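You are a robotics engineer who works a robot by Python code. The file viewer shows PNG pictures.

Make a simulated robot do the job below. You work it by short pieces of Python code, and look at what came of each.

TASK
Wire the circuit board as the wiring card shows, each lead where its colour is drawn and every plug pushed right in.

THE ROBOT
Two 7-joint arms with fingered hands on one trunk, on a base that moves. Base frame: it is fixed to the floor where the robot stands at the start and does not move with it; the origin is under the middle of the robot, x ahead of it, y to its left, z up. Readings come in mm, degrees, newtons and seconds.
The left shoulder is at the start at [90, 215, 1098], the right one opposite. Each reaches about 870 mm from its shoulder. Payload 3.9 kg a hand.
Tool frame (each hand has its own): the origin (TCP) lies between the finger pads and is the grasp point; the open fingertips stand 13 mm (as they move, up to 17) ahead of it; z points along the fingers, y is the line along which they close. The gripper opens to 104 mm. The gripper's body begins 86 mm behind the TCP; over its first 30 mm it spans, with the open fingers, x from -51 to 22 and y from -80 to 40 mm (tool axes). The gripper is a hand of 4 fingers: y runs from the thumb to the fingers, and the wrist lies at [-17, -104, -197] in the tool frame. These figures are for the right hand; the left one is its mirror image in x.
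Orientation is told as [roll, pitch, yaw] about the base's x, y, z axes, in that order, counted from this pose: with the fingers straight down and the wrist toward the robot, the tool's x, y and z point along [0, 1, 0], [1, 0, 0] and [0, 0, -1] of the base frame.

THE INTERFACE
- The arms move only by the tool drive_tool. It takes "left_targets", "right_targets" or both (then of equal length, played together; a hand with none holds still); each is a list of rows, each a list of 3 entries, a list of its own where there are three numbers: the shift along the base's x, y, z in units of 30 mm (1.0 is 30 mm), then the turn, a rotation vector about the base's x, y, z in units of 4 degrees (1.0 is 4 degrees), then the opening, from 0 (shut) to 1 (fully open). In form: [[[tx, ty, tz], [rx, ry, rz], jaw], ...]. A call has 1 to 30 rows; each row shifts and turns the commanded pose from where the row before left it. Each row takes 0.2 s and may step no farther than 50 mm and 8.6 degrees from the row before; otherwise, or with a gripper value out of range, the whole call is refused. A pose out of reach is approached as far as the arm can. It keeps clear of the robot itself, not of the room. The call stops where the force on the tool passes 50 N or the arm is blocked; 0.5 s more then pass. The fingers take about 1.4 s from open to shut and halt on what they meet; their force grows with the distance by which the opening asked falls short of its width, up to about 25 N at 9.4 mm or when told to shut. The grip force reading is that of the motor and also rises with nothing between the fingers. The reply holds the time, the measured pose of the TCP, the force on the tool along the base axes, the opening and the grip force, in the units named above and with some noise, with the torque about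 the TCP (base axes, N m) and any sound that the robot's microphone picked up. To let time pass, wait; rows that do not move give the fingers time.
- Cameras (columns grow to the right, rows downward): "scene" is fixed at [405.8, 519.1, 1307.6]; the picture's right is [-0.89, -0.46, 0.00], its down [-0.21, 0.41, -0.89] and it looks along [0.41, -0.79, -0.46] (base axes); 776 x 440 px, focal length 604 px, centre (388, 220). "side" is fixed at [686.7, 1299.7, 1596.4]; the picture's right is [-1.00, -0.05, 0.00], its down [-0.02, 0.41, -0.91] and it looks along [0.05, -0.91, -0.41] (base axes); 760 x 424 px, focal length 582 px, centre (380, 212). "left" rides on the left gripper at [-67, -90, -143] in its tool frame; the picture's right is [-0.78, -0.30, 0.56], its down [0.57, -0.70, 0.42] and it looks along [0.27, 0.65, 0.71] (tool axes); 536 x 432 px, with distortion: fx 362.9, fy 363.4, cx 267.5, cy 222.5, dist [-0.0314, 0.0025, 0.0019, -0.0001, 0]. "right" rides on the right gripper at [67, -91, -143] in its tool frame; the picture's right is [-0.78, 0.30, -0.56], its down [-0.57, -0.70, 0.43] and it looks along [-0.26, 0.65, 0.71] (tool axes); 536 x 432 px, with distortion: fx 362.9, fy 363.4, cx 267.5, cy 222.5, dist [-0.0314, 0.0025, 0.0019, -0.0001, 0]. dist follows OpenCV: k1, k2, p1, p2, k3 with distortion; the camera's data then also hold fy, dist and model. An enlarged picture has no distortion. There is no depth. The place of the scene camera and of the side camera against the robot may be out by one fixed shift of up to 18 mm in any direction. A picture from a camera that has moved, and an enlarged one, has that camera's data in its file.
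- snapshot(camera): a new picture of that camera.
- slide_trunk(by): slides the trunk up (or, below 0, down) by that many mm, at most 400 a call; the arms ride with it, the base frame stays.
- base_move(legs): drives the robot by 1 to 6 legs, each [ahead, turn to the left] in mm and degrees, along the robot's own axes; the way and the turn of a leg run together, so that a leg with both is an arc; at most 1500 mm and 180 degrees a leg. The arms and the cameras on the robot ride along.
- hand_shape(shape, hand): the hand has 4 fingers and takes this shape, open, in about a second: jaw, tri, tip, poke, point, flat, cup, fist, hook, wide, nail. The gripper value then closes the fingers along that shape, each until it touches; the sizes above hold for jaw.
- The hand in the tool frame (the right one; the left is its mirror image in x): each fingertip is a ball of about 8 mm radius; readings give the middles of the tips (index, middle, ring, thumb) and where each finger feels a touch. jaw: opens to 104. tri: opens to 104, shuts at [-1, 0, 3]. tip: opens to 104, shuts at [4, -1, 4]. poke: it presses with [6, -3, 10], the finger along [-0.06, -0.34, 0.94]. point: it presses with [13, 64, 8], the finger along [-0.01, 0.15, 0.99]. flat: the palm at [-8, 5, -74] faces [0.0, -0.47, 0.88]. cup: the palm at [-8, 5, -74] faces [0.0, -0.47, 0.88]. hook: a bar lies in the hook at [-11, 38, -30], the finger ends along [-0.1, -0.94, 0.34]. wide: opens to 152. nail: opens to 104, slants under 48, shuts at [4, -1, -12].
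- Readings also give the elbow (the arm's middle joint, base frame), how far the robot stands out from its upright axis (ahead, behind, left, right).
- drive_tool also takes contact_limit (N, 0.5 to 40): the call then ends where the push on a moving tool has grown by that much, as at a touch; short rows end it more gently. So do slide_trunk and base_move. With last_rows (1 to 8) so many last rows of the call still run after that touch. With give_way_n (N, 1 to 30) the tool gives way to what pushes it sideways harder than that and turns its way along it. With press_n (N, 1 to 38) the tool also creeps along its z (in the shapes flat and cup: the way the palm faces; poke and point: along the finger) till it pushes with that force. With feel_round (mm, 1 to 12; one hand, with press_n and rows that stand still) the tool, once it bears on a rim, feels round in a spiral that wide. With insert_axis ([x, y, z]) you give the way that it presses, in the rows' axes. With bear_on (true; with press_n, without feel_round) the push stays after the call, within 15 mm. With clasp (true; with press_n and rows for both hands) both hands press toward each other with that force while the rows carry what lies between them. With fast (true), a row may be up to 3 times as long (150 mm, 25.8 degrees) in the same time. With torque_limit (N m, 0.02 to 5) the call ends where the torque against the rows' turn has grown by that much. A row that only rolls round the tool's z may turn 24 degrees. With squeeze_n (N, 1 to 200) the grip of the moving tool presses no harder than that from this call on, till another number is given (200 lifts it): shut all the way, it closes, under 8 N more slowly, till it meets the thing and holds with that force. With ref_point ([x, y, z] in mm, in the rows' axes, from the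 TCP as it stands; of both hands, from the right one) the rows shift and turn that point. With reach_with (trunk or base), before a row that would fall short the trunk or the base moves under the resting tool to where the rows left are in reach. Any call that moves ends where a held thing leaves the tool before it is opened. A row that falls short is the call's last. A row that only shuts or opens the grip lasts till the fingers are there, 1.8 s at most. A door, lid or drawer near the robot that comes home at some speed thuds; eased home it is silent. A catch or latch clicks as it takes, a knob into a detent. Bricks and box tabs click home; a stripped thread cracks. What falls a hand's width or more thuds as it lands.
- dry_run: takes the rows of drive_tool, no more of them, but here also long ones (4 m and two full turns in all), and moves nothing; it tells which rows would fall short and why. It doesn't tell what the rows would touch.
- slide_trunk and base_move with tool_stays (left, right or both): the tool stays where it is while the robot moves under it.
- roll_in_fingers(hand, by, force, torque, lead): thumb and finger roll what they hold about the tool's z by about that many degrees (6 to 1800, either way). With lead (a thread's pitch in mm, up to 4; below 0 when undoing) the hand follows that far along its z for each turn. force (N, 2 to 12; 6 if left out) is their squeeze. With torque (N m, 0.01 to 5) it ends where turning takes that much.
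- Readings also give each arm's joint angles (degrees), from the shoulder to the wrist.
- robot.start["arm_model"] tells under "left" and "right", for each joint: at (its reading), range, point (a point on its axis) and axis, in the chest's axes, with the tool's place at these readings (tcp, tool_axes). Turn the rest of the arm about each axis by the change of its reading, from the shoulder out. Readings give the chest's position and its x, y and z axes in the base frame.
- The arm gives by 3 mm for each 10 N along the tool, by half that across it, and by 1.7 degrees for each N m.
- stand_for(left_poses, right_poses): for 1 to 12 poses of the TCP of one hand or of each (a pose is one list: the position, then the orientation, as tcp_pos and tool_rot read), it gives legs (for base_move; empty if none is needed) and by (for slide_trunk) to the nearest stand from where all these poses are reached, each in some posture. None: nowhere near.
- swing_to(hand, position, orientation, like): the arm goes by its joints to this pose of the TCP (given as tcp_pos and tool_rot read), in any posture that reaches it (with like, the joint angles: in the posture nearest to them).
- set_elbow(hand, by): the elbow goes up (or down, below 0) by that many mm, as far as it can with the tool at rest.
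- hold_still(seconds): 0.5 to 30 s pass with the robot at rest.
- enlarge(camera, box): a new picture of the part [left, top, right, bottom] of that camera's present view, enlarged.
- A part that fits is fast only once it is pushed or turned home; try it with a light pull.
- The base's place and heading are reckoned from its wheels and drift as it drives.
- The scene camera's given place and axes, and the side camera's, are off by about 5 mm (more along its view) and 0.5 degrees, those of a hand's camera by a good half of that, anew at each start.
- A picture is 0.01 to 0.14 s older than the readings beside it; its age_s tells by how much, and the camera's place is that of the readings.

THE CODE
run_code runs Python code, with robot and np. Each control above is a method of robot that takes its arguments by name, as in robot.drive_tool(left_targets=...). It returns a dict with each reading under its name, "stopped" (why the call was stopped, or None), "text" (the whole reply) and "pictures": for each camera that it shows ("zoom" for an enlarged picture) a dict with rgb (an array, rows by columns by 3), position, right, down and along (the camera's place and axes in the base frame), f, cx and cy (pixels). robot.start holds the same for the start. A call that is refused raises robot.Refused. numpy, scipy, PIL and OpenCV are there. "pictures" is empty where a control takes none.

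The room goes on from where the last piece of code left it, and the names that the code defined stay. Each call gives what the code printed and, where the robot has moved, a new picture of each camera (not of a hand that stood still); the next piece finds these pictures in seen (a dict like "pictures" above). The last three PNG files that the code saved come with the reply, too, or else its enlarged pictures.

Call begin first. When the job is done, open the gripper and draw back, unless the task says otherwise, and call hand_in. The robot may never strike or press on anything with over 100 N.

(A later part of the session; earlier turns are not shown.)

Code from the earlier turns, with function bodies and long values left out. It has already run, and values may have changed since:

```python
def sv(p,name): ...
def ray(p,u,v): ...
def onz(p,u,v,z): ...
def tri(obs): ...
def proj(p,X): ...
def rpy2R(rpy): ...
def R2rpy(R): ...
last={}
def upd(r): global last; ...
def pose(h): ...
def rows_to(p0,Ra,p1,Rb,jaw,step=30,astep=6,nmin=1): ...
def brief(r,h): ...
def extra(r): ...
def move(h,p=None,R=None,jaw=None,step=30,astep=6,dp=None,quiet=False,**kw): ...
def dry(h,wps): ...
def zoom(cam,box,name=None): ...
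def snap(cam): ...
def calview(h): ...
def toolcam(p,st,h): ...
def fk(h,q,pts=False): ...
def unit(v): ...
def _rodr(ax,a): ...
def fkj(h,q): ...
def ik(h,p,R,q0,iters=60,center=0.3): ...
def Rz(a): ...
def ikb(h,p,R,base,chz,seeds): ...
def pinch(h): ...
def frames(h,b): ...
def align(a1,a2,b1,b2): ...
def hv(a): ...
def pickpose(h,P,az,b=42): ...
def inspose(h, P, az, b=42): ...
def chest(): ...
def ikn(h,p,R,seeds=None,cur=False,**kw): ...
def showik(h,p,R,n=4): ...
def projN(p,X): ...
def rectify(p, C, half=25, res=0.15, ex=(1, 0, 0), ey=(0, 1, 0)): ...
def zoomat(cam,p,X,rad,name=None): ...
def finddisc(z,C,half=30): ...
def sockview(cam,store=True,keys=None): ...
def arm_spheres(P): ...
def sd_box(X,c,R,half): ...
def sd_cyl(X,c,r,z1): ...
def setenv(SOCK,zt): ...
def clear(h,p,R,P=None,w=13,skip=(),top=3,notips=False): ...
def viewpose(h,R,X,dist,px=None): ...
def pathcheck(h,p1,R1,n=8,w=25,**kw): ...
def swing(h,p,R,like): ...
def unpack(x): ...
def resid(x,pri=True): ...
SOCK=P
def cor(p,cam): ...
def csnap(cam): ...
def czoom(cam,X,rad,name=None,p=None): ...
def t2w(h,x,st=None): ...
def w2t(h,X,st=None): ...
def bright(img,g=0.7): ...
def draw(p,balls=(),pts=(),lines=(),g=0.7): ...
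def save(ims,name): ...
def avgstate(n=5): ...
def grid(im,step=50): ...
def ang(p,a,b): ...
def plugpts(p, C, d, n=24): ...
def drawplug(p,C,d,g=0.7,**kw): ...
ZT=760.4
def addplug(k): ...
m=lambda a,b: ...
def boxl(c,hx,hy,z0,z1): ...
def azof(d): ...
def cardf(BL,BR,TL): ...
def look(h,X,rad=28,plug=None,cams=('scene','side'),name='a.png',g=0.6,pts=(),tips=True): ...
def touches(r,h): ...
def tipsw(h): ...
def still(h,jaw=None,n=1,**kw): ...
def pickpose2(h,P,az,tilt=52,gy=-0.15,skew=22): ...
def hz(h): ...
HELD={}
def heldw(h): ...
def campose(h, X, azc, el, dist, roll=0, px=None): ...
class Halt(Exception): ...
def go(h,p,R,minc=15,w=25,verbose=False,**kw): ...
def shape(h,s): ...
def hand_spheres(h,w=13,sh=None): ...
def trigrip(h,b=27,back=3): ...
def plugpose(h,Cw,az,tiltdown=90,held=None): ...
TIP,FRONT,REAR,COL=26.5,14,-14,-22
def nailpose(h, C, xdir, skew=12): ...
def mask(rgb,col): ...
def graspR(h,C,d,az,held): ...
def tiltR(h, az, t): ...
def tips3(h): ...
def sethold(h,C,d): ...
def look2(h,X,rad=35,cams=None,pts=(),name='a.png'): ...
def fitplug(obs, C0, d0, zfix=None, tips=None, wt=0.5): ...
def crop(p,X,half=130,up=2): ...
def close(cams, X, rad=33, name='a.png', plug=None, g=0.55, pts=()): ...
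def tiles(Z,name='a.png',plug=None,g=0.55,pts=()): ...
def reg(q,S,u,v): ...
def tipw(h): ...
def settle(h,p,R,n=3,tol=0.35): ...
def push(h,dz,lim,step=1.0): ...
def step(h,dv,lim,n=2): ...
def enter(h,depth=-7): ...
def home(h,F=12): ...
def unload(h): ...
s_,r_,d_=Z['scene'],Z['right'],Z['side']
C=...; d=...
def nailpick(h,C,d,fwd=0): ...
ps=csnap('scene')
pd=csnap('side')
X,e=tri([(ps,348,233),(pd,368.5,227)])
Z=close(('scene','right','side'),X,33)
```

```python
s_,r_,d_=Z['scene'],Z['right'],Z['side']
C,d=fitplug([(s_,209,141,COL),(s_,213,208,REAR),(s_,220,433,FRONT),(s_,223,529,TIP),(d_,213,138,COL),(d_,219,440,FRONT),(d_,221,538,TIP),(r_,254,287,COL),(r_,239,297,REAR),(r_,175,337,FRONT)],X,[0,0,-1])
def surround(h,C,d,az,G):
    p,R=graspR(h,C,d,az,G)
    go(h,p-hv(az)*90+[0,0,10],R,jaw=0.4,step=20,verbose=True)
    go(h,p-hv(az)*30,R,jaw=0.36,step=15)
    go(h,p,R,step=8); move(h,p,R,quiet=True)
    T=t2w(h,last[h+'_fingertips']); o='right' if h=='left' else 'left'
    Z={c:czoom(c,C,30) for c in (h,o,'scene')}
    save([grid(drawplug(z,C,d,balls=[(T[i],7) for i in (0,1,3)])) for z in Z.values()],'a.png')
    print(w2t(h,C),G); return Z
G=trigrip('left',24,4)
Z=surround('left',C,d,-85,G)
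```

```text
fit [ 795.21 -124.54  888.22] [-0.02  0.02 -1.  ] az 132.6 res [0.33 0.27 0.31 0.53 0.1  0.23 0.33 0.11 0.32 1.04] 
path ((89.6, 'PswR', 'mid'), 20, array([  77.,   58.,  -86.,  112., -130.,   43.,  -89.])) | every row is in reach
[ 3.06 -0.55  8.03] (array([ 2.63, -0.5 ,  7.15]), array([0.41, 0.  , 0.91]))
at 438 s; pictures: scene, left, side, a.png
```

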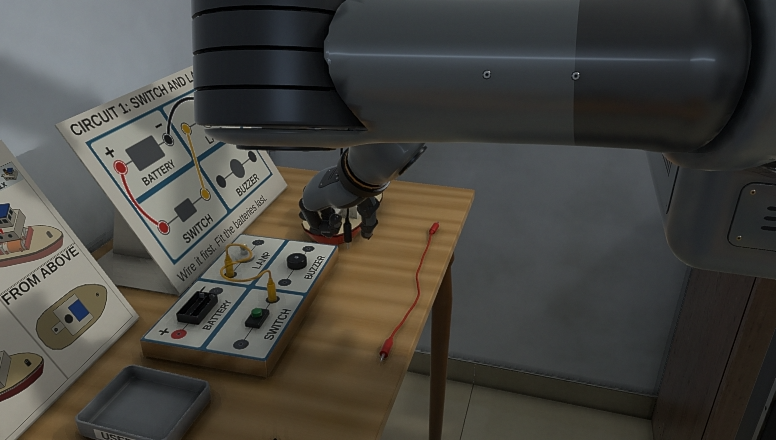

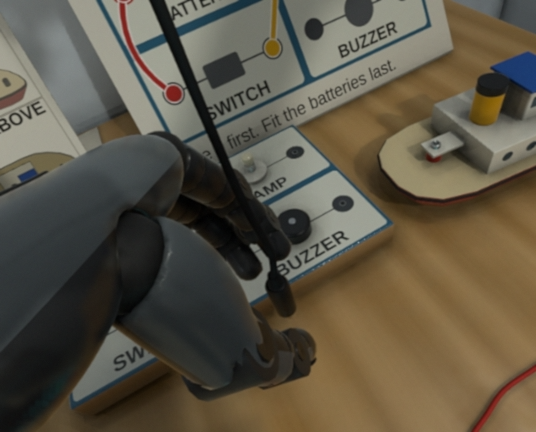

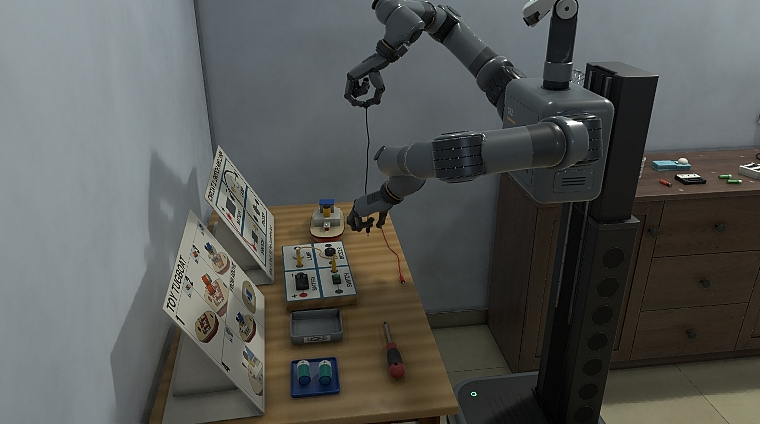

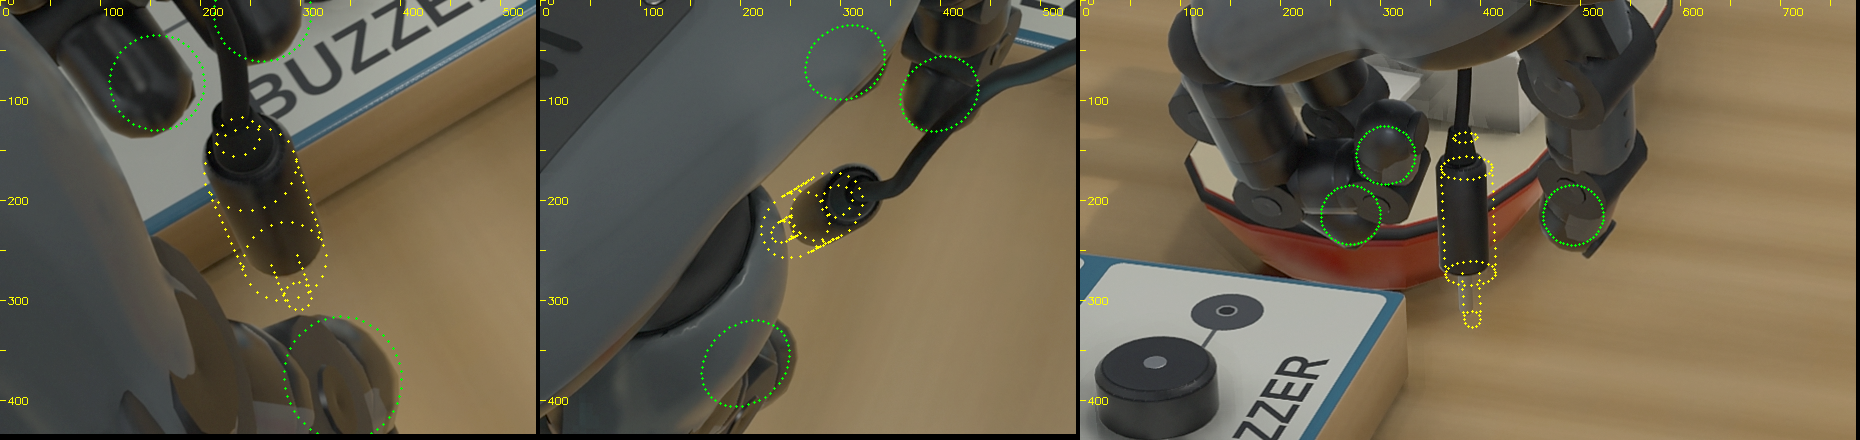

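```python
G=trigrip('left',29,4)
p,R=graspR('left',C,d,-85,G); go('left',p,R,step=4,astep=2); upd(robot.hold_still(seconds=2))
def ringlook(h,C,d):
    T=t2w(h,last[h+'_fingertips']); o='right' if h=='left' else 'left'
    Z={c:czoom(c,C,30) for c in (h,o,'scene')}
    save([grid(drawplug(z,C,d,balls=[(T[i],7) for i in (0,1,3)])) for z in Z.values()],'a.png')
    print(w2t(h,C)); return Z
Z=ringlook('left',C,d)
```

```text
[ 3.44 -0.59  7.11]
at 441 s; pictures: scene, left, side, a.png
```

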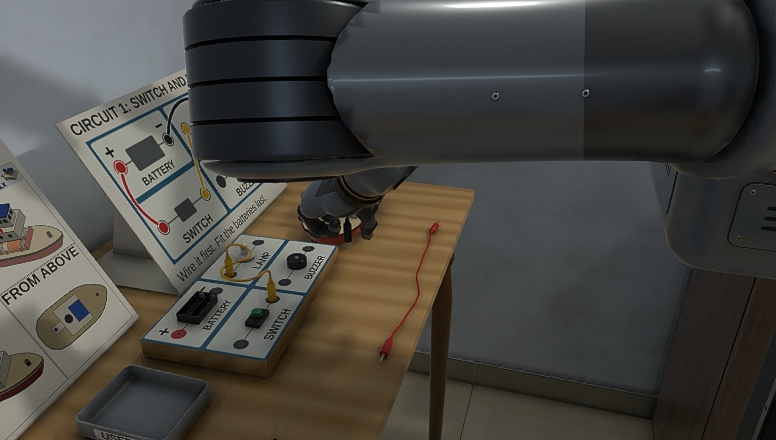

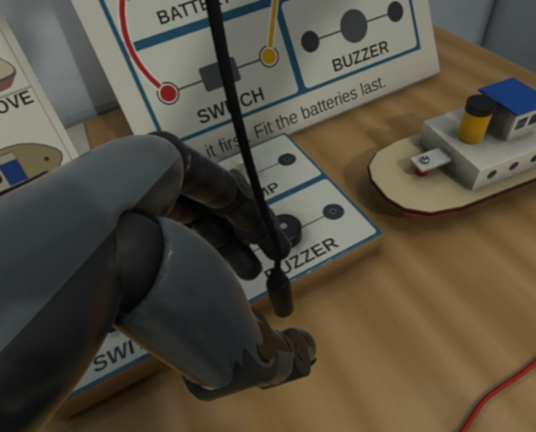

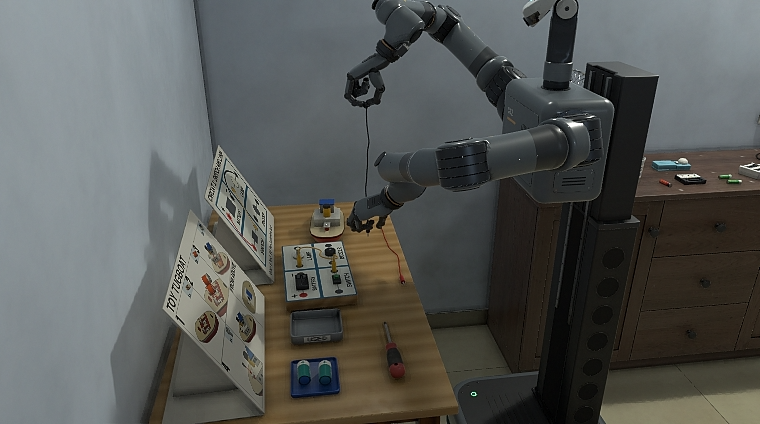

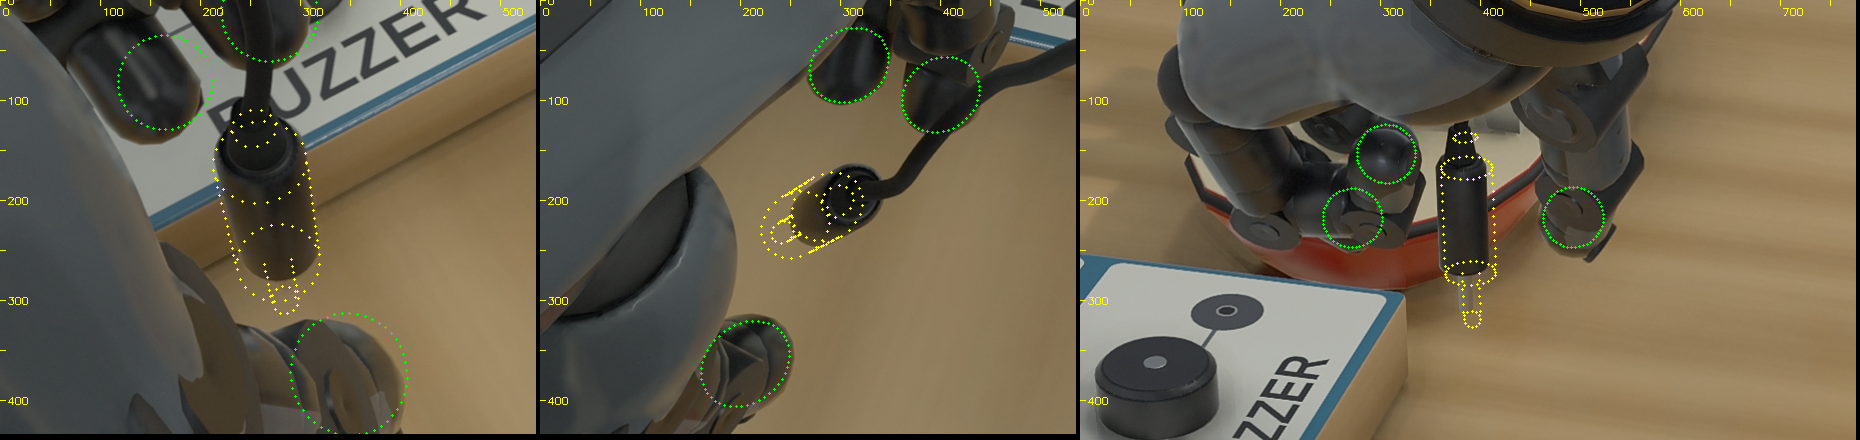

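```python
l_,r_,s_=Z['left'],Z['right'],Z['scene']
C,d=fitplug([(l_,254,112,COL),(l_,257,145,REAR),(l_,279,243,FRONT),(r_,318,191,COL),(r_,305,199,REAR),(r_,276,216,FRONT),(s_,379,131,COL),(s_,384,265,FRONT),(s_,387,315,TIP)],C,d)
G=trigrip('left',27,4)
def grab(h,C,d,az,G):
    p,R=graspR(h,C,d,az,G); move(h,p,R,quiet=True,jaw=0.2); print(w2t(h,C),G[0])
    still(h,0.0,5,squeeze_n=4); r=still(h,0.0,5,squeeze_n=12); print(last[h+'_fingertips'])
    t=r.get(h+'_touch')
    if not t or any(t[i] is None for i in (0,1,3)): raise Halt('not three contacts')
grab('left',C,d,-85,G)
HELD['left']=(np.array([0.7,3,8.5]),unit([0.16,-0.08,0.98]))
save(bright(hz('left')['rgb'],0.5),'a.png')
go('right',np.array([825,-235,1165.]),tiltR('right',88,15),step=12,astep=3,w=8)
go('left',np.array([815,-85,1000.]),tiltR('left',-85,20),step=12,astep=3,w=8)
go('right',np.array([830,-290,1060.]),tiltR('right',90,30),step=12,astep=3,w=8)
go('left',np.array([820,-70,1130.]),tiltR('left',-85,12),step=12,astep=3,w=8)
go('right',np.array([815,-165,920.]),tiltR('right',85,36),step=12,astep=3,w=8,verbose=True)
print(last.get('left_touch'),last.get('right_touch'))
```

```text
fit [ 797.72 -126.    888.53] [-0.01  0.01 -1.  ] az 141.6 res [0.81 1.14 0.68 1.05 0.67 0.9  0.17 0.45 0.61] 
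[ 1.62 -1.89  7.56] [ 2.82 -0.5   7.06]
left t 444.2 pos [799.5, -124.2, 896.0] F [-0.01, -0.08, 0.07] w 1.5 ff 4.2 touch [[-3.7, 3.3, 3.2], [5.7, 3.1, 6.6], None, [1.1, -5.6, 3.7]] stop None
left t 445.3 pos [799.5, -124.2, 896.0] F [0.01, -0.24, -0.04] w 1.5 ff 12.3 touch [[-4.2, 3.4, 3.5], [7.3, 3.8, 6.5], None, [1.0, -5.3, 3.2]] stop None
[[-7.1, 7.1, 3.8], [11.3, 7.3, 2.5], [29.5, -4.1, -63.7], [0.5, -11.4, 1.7]]
path ((133.4, 'buz', 'index'), 16, array([  47.,   88.,  -65.,  127., -142.,   34.,  -71.])) | every row is in reach
[[-3.2, 4.4, 3.1], [6.7, 3.1, 6.0], None, [0.8, -4.7, 2.8]] [[3.3, 0.6, -8.8], None, None, [1.9, -8.5, -10.7]]
at 459 s; pictures: scene, right, left, side, a.png
```

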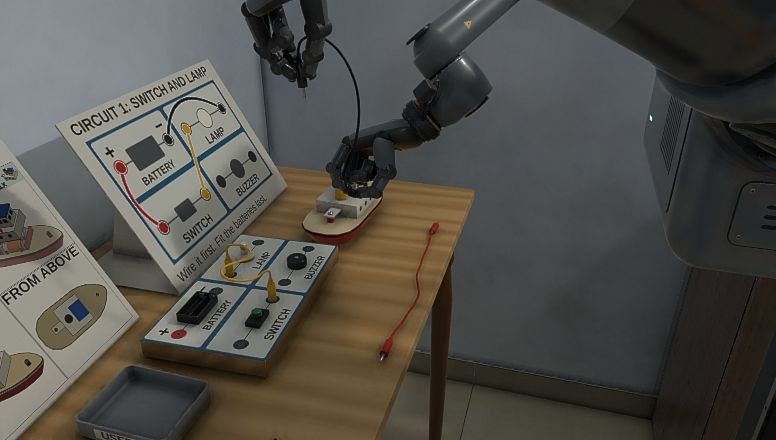

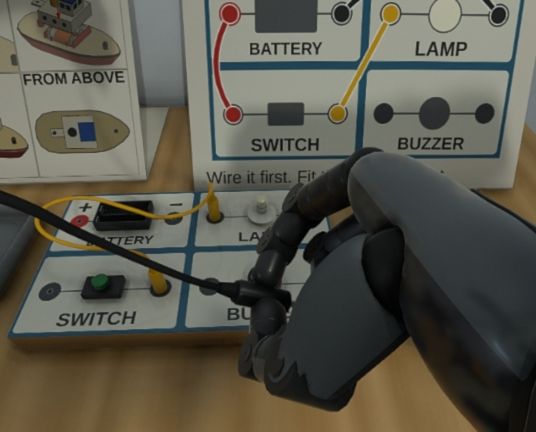

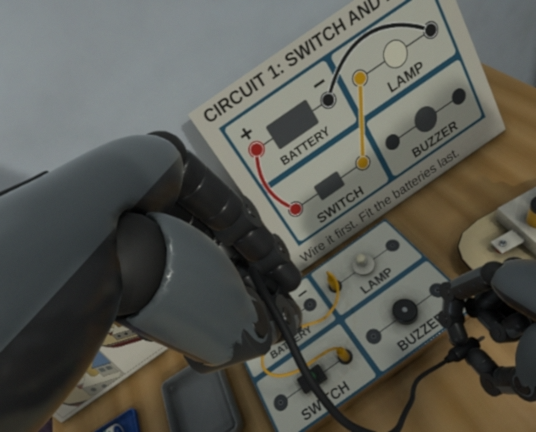

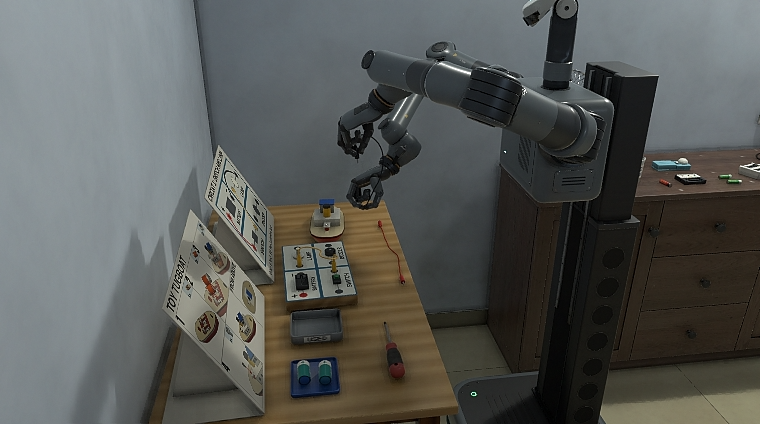

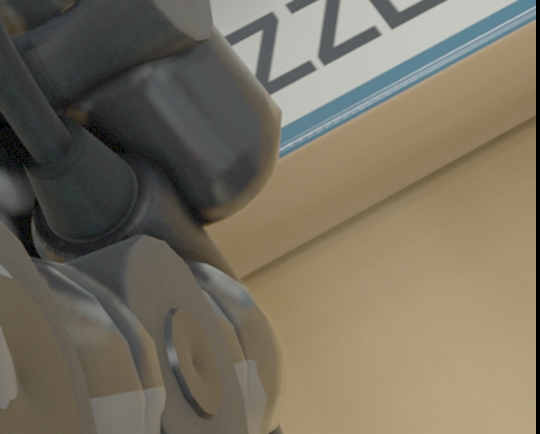

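```python
def lethang():
    still('right',0.35,3)
    R=pose('right')[1]
    go('right',pose('right')[0]-R[:,2]*45+[0,-35,0],R,step=10)
    go('right',np.array([815,-215,905.]),tiltR('right',85,25),step=15)
    shape('right','tri'); still('right',0.42,2)
    go('left',pose('left')[0]+[0,0,30],pose('left')[1],step=6)
    upd(robot.hold_still(seconds=3))
lethang()
ZL=close(('scene','side'),heldw('left')[0],33,name='b.png')
A=t2w('left',[0,0,0])+[-15,-18,-280]
Z=close(('scene','right','side'),A,50)
```

```text
right t 460.7 pos [817.9, -167.0, 920.2] F [0.1, -0.01, 0.0] w 36.9 ff 0.0 touch None stop None
right t 467.6 pos [816.6, -213.5, 903.9] F [-0.13, 0.03, -0.17] w 44.0 ff 0.0 touch None stop None
at 472 s; pictures: scene, right, left, side, b.png, a.png
```

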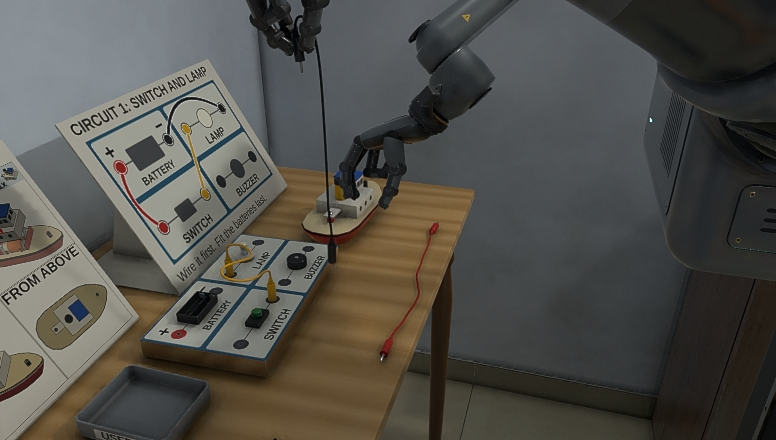

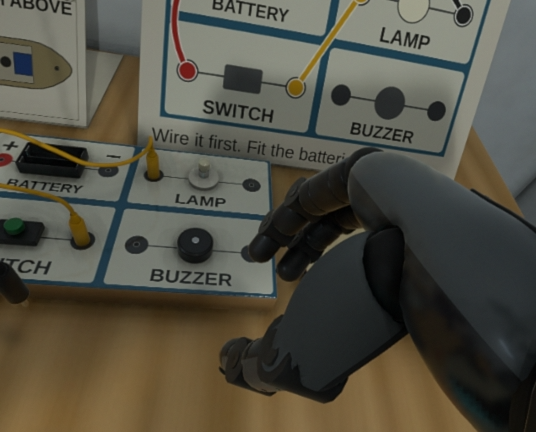

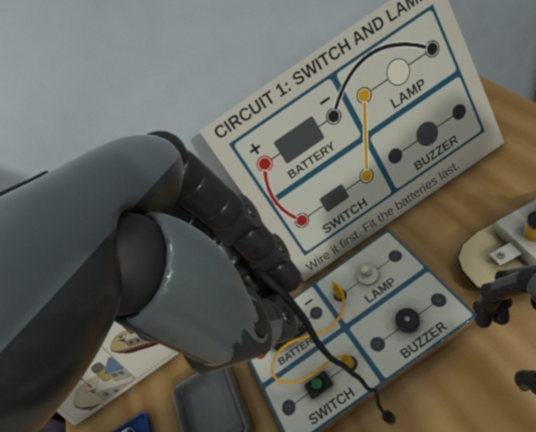

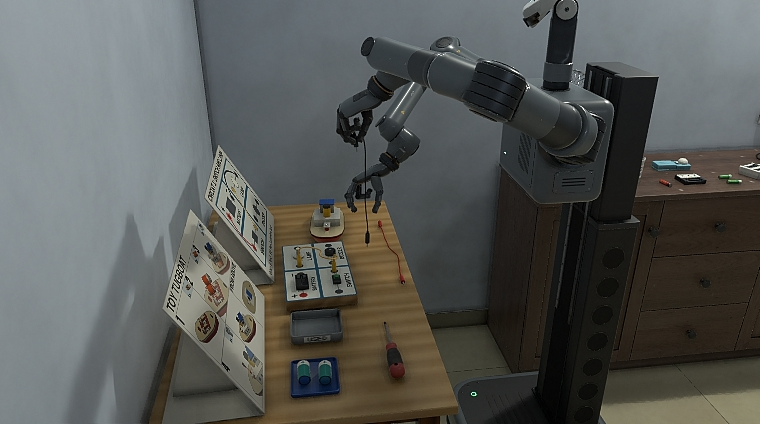

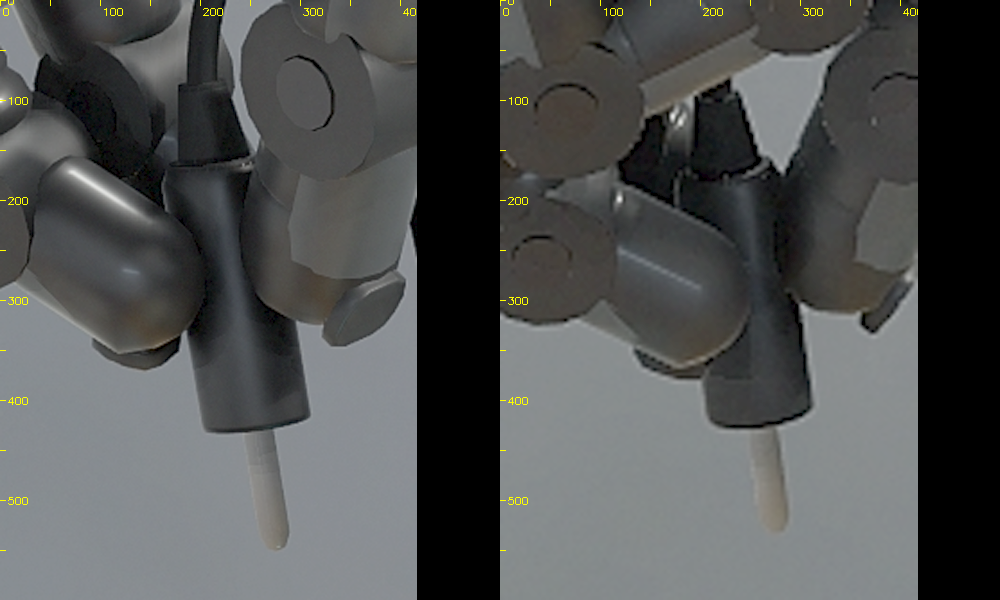

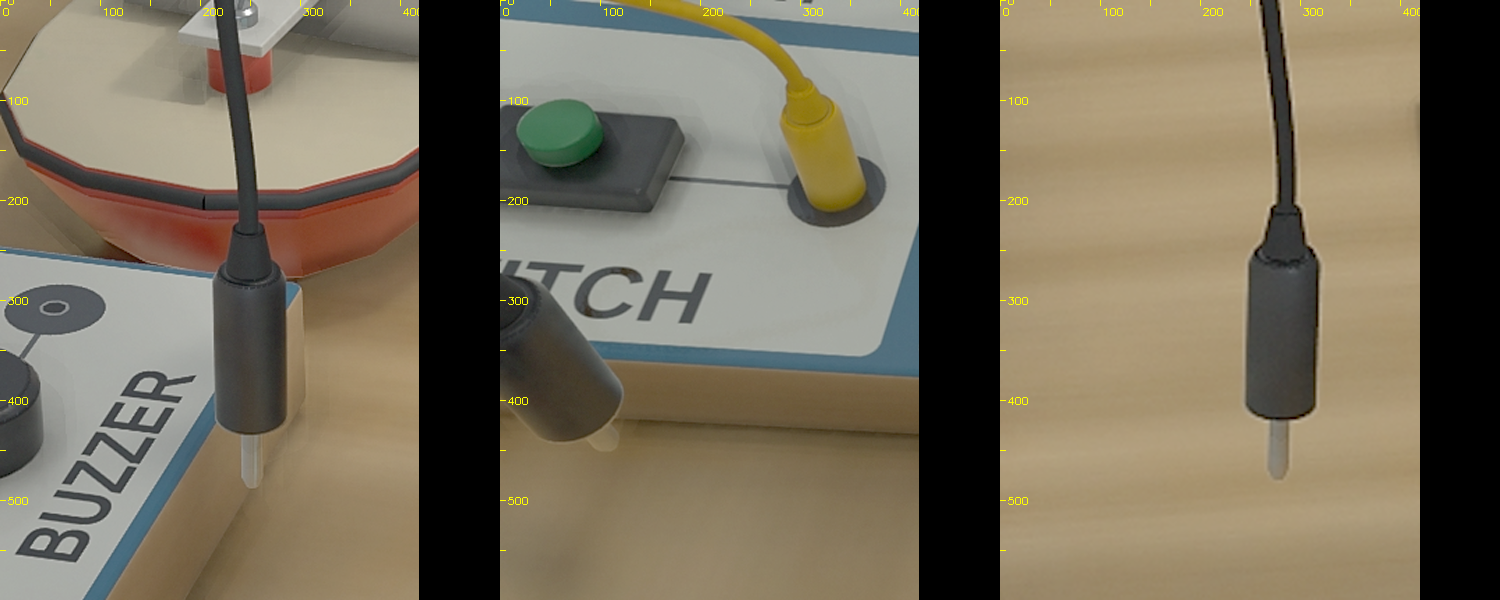

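```python
s_,d_=ZL['scene'],ZL['side']
C,d=fitplug([(s_,204,86,COL),(s_,213,164,REAR),(s_,256,423,FRONT),(s_,274,535,TIP),(d_,216,94,COL),(d_,259,413,FRONT),(d_,273,517,TIP)],*heldw('left'),tips=tips3('left'),wt=0.2); sethold('left',C,d)
s_,r_,d_=Z['scene'],Z['right'],Z['side']
C,d=fitplug([(s_,249,229,COL),(s_,249,274,REAR),(s_,251,417,FRONT),(s_,252,478,TIP),(d_,286,210,COL),(d_,280,405,FRONT),(d_,278,470,TIP),(r_,105,437,TIP),(r_,72,402,FRONT)],A,[0,0,-1])
GR=trigrip('right',28,4.5)
Z=surround('right',C,d,85,GR)
```

```text
fit [ 822.42  -70.58 1153.42] [-0.11 -0.01 -0.99] az -173.9 res [0.29 0.39 0.11 0.11 0.41 0.11 0.29] [-1.32  2.36  0.  ]
held left (array([ 0.72, -0.64,  6.99]), array([ 0.21, -0.11,  0.97]))
fit [795.46 -80.09 879.66] [ 0.05 -0.01 -1.  ] az -10.5 res [0.16 0.45 0.4  0.36 0.32 0.17 0.29 0.64 0.55] 
path ((107.3, 'board', 'mid'), 11, array([  39.,   85.,  -57.,  133., -149.,   47.,  -74.])) | every row is in reach
[-2.34 -1.13  7.69] (array([-3.11, -0.5 ,  7.47]), array([-0.47,  0.  ,  0.88]))
at 477 s; pictures: scene, right, side, a.png
```

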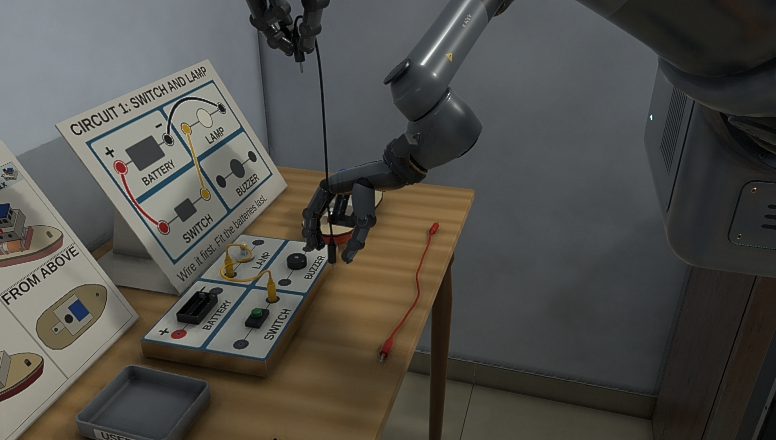

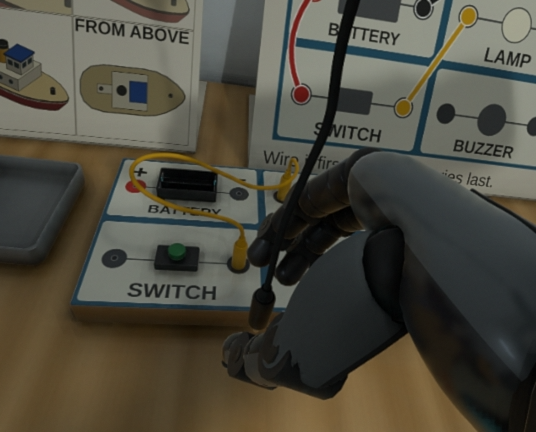

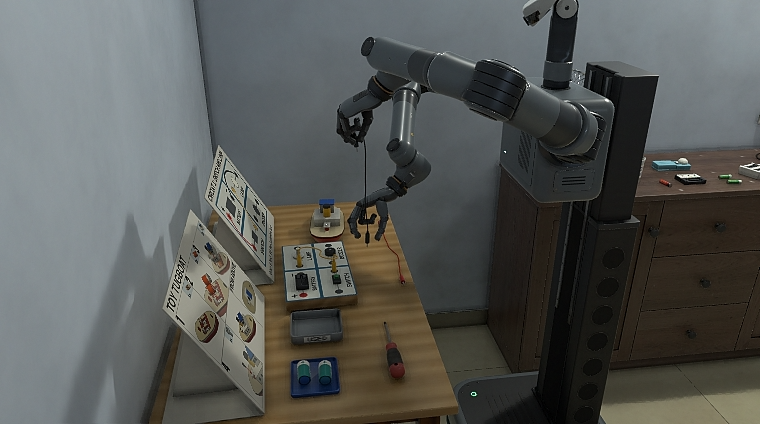

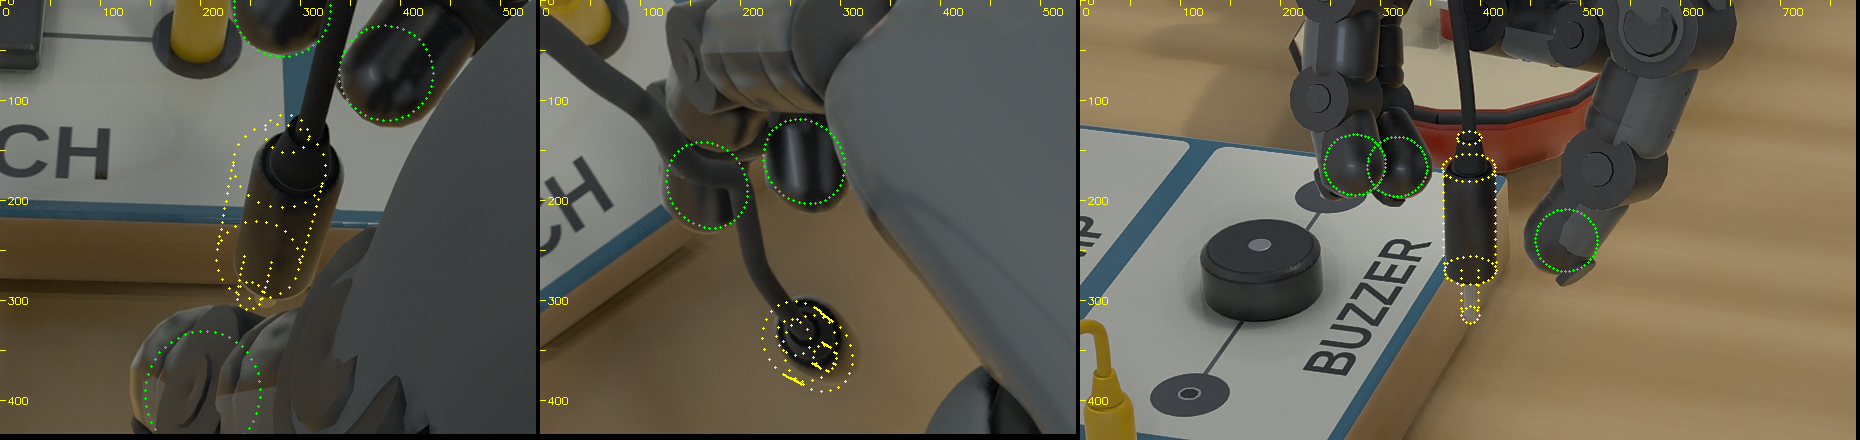

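```python
r_,l_,s_=Z['right'],Z['left'],Z['scene']
C,d=fitplug([(r_,306,133,COL),(r_,298,167,REAR),(r_,278,262,FRONT),(s_,390,137,COL),(s_,390,270,FRONT),(s_,390,313,TIP),(l_,266,330,REAR)],C,d)
grab('right',C,d,85,GR)
HELD['right']=(np.array([-1.5,1,7.5]),unit([-0.18,-0.1,0.98]))
go('left',np.array([850,10,1050.]),tiltR('left',-85,12),step=12,w=8)
go('right',np.array([835,-170,910.]),tiltR('right',85,18),step=12,w=8)
for az in (-110,-100,-90,-80,-70,-60):
    p,R=plugpose('left',SOCK['bat-']+[0,0,14],az); o=ikn('left',p,R,cur=True); print(az,clear('left',p,R,w=10,top=3),clear('left',p,R,w=27,top=2),[(round(m),q.round(0)) for m,q,P_ in o])
for az in (60,75,90,105):
    p,R=plugpose('right',SOCK['lampR']+[0,0,14],az); o=ikn('right',p,R,cur=True); print(az,clear('right',p,R,w=27,top=3),[(round(m),q.round(0)) for m,q,P_ in o])
Z=close(('scene','side'),heldw('right')[0],33)
```

```text
fit [796.89 -82.51 878.26] [ 0.05 -0.02 -1.  ] az -20.6 res [0.36 0.17 0.51 0.24 0.27 0.24 0.59] 
[-4.48 -0.36  6.73] [-3.11 -0.5   7.47]
right t 479.2 pos [796.7, -81.5, 886.3] F [0.06, 0.05, 0.05] w 4.1 ff 3.9 touch [[2.7, 3.8, 1.9], [-6.8, 3.9, 4.5], None, [-0.2, -4.8, 2.6]] stop None
right t 480.3 pos [796.7, -81.5, 886.3] F [-0.03, -0.23, -0.15] w 1.2 ff 12.5 touch [[3.7, 4.1, 2.9], [-8.0, 4.5, 6.8], None, [0.4, -5.9, 2.5]] stop None
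[[6.3, 6.7, 3.1], [-10.9, 7.3, 3.9], [-30.1, -4.7, -63.8], [0.0, -11.6, 2.8]]
-110 [(6.8, 'bat', 'thumb'), (8.8, 'board', 'mid'), (16.4, 'PlampL', 'index')] [(3.8, 'bat', 'thumb'), (8.3, 'board', 'thumb')] []
-100 [(8.8, 'bat', 'thumb'), (8.8, 'board', 'mid'), (19.3, 'PlampL', 'index')] [(7.1, 'bat', 'thumb'), (8.3, 'board', 'thumb')] [(20, array([  73.,   27.,  -92.,   51.,  -94.,   20., -152.]))]
-90 [(8.4, 'bat', 'mid'), (8.8, 'board', 'mid'), (22.1, 'PlampL', 'index')] [(8.3, 'board', 'thumb'), (10.7, 'bat', 'thumb')] [(46, array([  80.,   25., -101.,   56., -114.,   23., -115.]))]
-80 [(6.0, 'bat', 'mid'), (8.8, 'board', 'mid'), (24.5, 'PlampL', 'index')] [(7.8, 'bat', 'mid'), (8.3, 'board', 'thumb')] [(39, array([  83.,   23., -102.,   58., -125.,   32.,  -94.]))]
-70 [(3.9, 'bat', 'mid'), (8.8, 'board', 'mid'), (27.1, 'PlampL', 'index')] [(3.9, 'bat', 'mid'), (8.3, 'board', 'thumb')] [(37, array([  86.,   19., -105.,   57., -127.,   39.,  -80.]))]
-60 [(2.1, 'bat', 'mid'), (8.8, 'board', 'mid'), (29.8, 'PlampL', 'index')] [(0.3, 'bat', 'mid'), (8.3, 'board', 'thumb')] [(38, array([  87.,   15., -107.,   55., -125.,   47.,  -72.]))]
60 [(9.0, 'board', 'thumb'), (18.9, 'lamp', 'thumb'), (38.9, 'table', 'thumb')] [(34, array([  82.,   43., -105.,   70., -130.,   55.,  -64.]))]
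75 [(9.0, 'board', 'thumb'), (24.1, 'lamp', 'thumb'), (38.9, 'table', 'thumb')] [(29, array([  78.,   50., -100.,   75., -135.,   44.,  -77.]))]
90 [(9.0, 'board', 'thumb'), (29.6, 'lamp', 'thumb'), (38.9, 'table', 'thumb')] [(32, array([  71.,   55.,  -93.,   74., -132.,   33.,  -98.]))]
105 [(9.0, 'board', 'thumb'), (28.0, 'lamp', 'index'), (38.9, 'table', 'thumb')] [(38, array([  72.,   56.,  -99.,   68., -104.,   16., -134.]))]
at 485 s; pictures: scene, right, left, side, a.png
```

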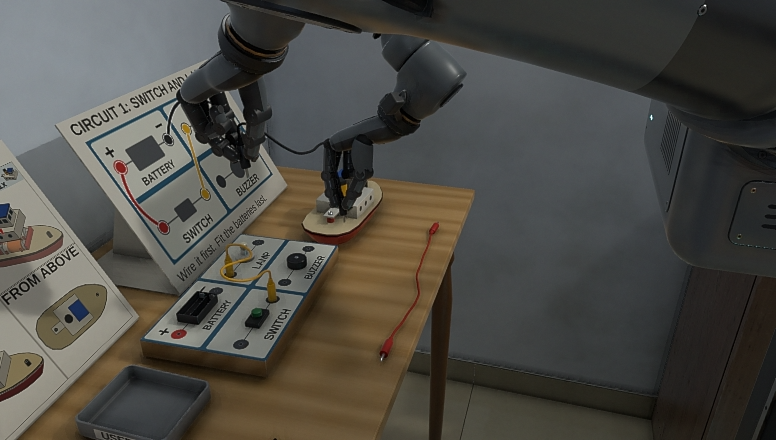

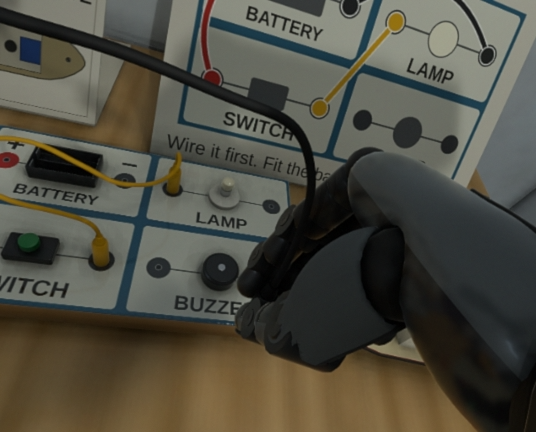

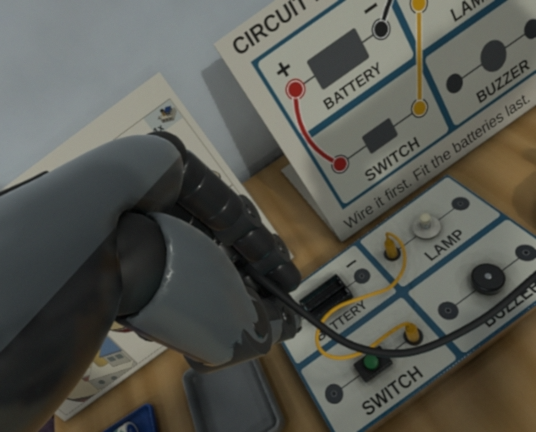

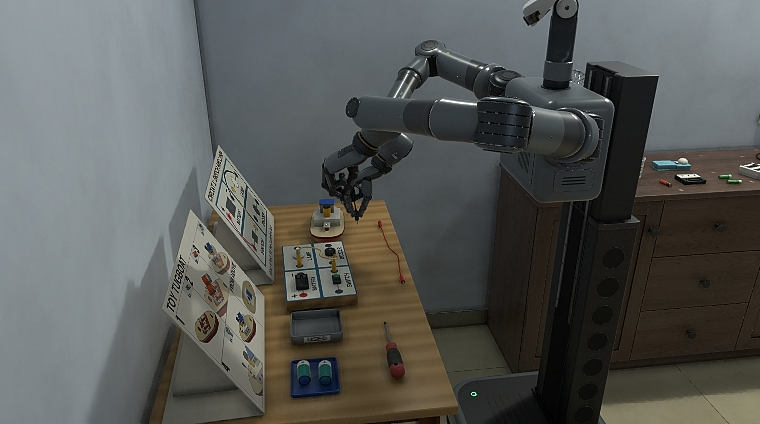

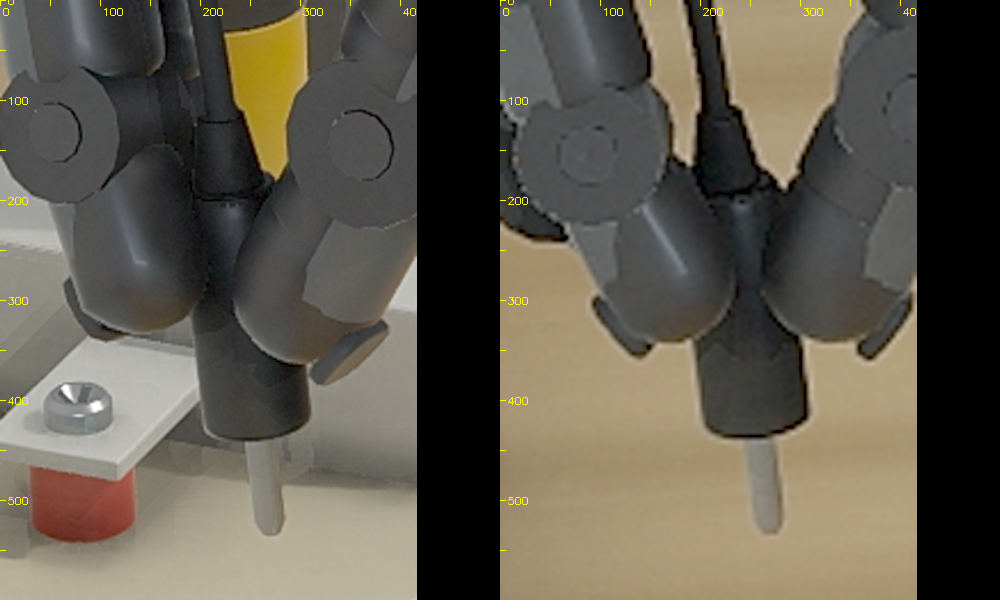

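```python
s_,d_=Z['scene'],Z['side']
C,d=fitplug([(s_,222,116,COL),(s_,230,185,REAR),(s_,258,423,FRONT),(s_,270,521,TIP),(d_,218,114,COL),(d_,257,420,FRONT),(d_,269,520,TIP)],*heldw('right'),tips=tips3('right'),wt=0.2); sethold('right',C,d)
S_=SOCK['bat-'];AZ=-90
go('right',np.array([870,-195,895.]),tiltR('right',80,28),step=12,w=8,verbose=True)
p,R=plugpose('left',S_+[0,0,28.5+14],AZ)
go('left',p*[1,1,0]+[-10,10,940],R,step=12,w=8,verbose=True)
go('left',p+[0,0,50],R,step=10,w=8)
go('left',p,R,step=6,w=8,contact_limit=3,verbose=True)
print(last['left_elbow'],last.get('left_touch'))
Z=close(('scene','right','side'),S_+[0,0,30],40,plug=None,pts=[S_])
```

```text
fit [ 834.19 -171.97  903.14] [-0.1   0.02 -0.99] az 170.0 res [0.11 0.04 0.25 0.33 0.03 0.34 0.12] [ 0.09  0.59 -0.77]
held right (array([-3.73, -1.8 ,  7.16]), array([-0.3 , -0.1 ,  0.95]))
path ((87.9, 'buz', 'mid'), 23, array([  54.,   83.,  -71.,  116., -138.,   40.,  -77.])) | every row is in reach
path ((100.9, 'PlampL', 'index'), 45, array([  89.,   40.,  -93.,   73., -109.,   35., -119.])) | every row is in reach
path ((25.1, 'PlampL', 'index'), 48, array([  83.,   29.,  -99.,   60., -113.,   26., -116.])) | every row is in reach
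[606.8, 215.4, 1174.6] [[-3.3, 3.9, 3.2], [7.3, 2.5, 5.5], None, [1.6, -4.1, 2.9]]
at 494 s; pictures: scene, right, left, side, a.png
```

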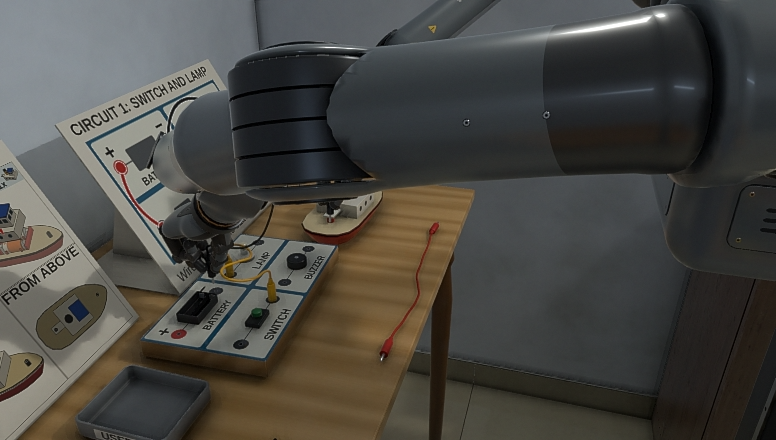

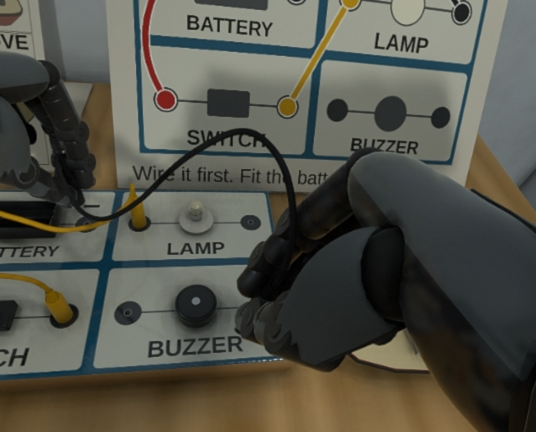

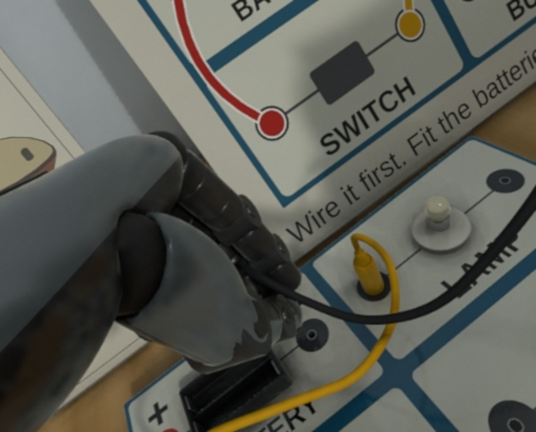

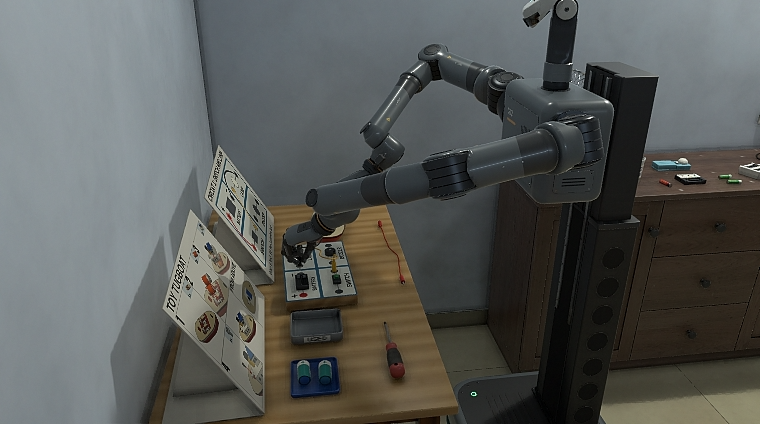

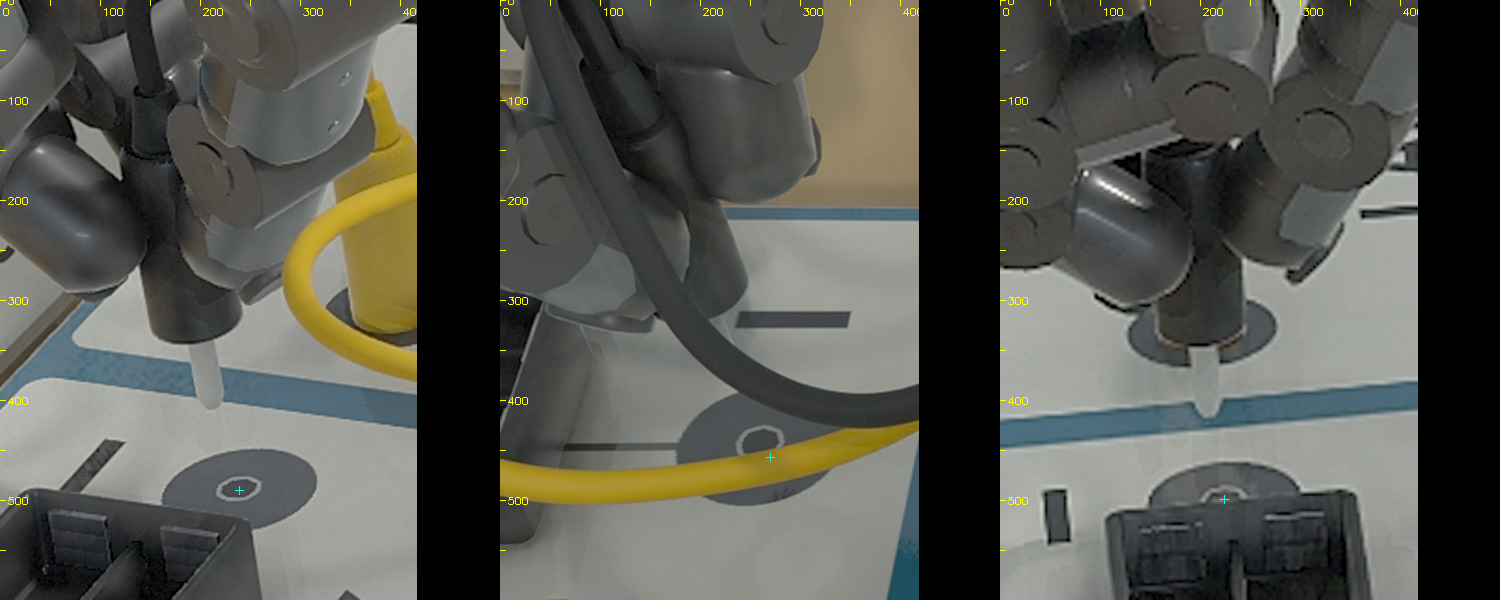

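```python
s_,r_,d_=reg(Z['scene'],S_,238,489),reg(Z['right'],S_,260,443),reg(Z['side'],S_,224,498)
C,d=fitplug([(s_,151,92,COL),(s_,160,148,REAR),(s_,196,318,FRONT),(s_,211,396,TIP),(d_,202,328,FRONT),(d_,207,405,TIP),(r_,101,65,COL),(r_,130,122,REAR),(r_,203,283,FRONT)],*heldw('left')); sethold('left',C,d); print(tipw('left')-S_)
p,R=plugpose('left',S_+[0,0,28.5+5],AZ); go('left',p,R,step=4,astep=2,w=8,minc=5,contact_limit=3)
def enter(h,depth=-7):
    for i in range(14):
        e=tipw(h)-S_
        if e[2]<depth: return True
        lat=np.linalg.norm(e[:2])
        dz=-2 if e[2]>3.5 or e[2]<-1.0 else (-1.8 if lat<1.0 else (0 if e[2]<2 else -0.6))
        g=0.5 if e[2]>-3 else 0.25
        r=step(h,[-g*e[0],-g*e[1],dz],3)
        if r['stopped'] or r[h+'_ft_force'][2]>4.5: return tipw(h)[2]-S_[2]<-4
    return False
print(enter('left'))
Z=close(('scene','right','side'),S_+[0,0,18],28,plug=heldw('left'),pts=[S_])
```

```text
fit [973.72 -27.81 831.75] [-0.   -0.05 -1.  ] az -93.2 res [0.26 0.51 0.24 0.06 0.65 0.29 0.45 0.32 0.89] 
held left (array([1.95, 0.19, 8.5 ]), array([ 0.17, -0.11,  0.98]))
[ 1.48  0.69 12.98]
tip [-0.2 -0.4  2.7] F [0.6, 0.3, -0.4] | 
tip [0.1 0.1 1.4] F [0.3, 0.7, 0.1] | 
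tip [ 1.3 -0.3 -0.9] F [0.0, 0.0, 0.5] | 
tip [-2.7 -2.1 -0.5] F [0.2, -0.1, 0.1] | 
tip [ 0.8 -0.2 -0.9] F [-0.2, 0.1, 0.7] | 
tip [-0.2  1.7 -2.7] F [-0.1, 0.4, 0.2] | 
tip [ 0.3  0.7 -4.4] F [-0.7, 0.9, 1.1] | 
tip [ 0.5 -0.7 -7. ] F [-0.3, -0.3, 3.5] | 
True
at 501 s; pictures: scene, left, side, a.png
```

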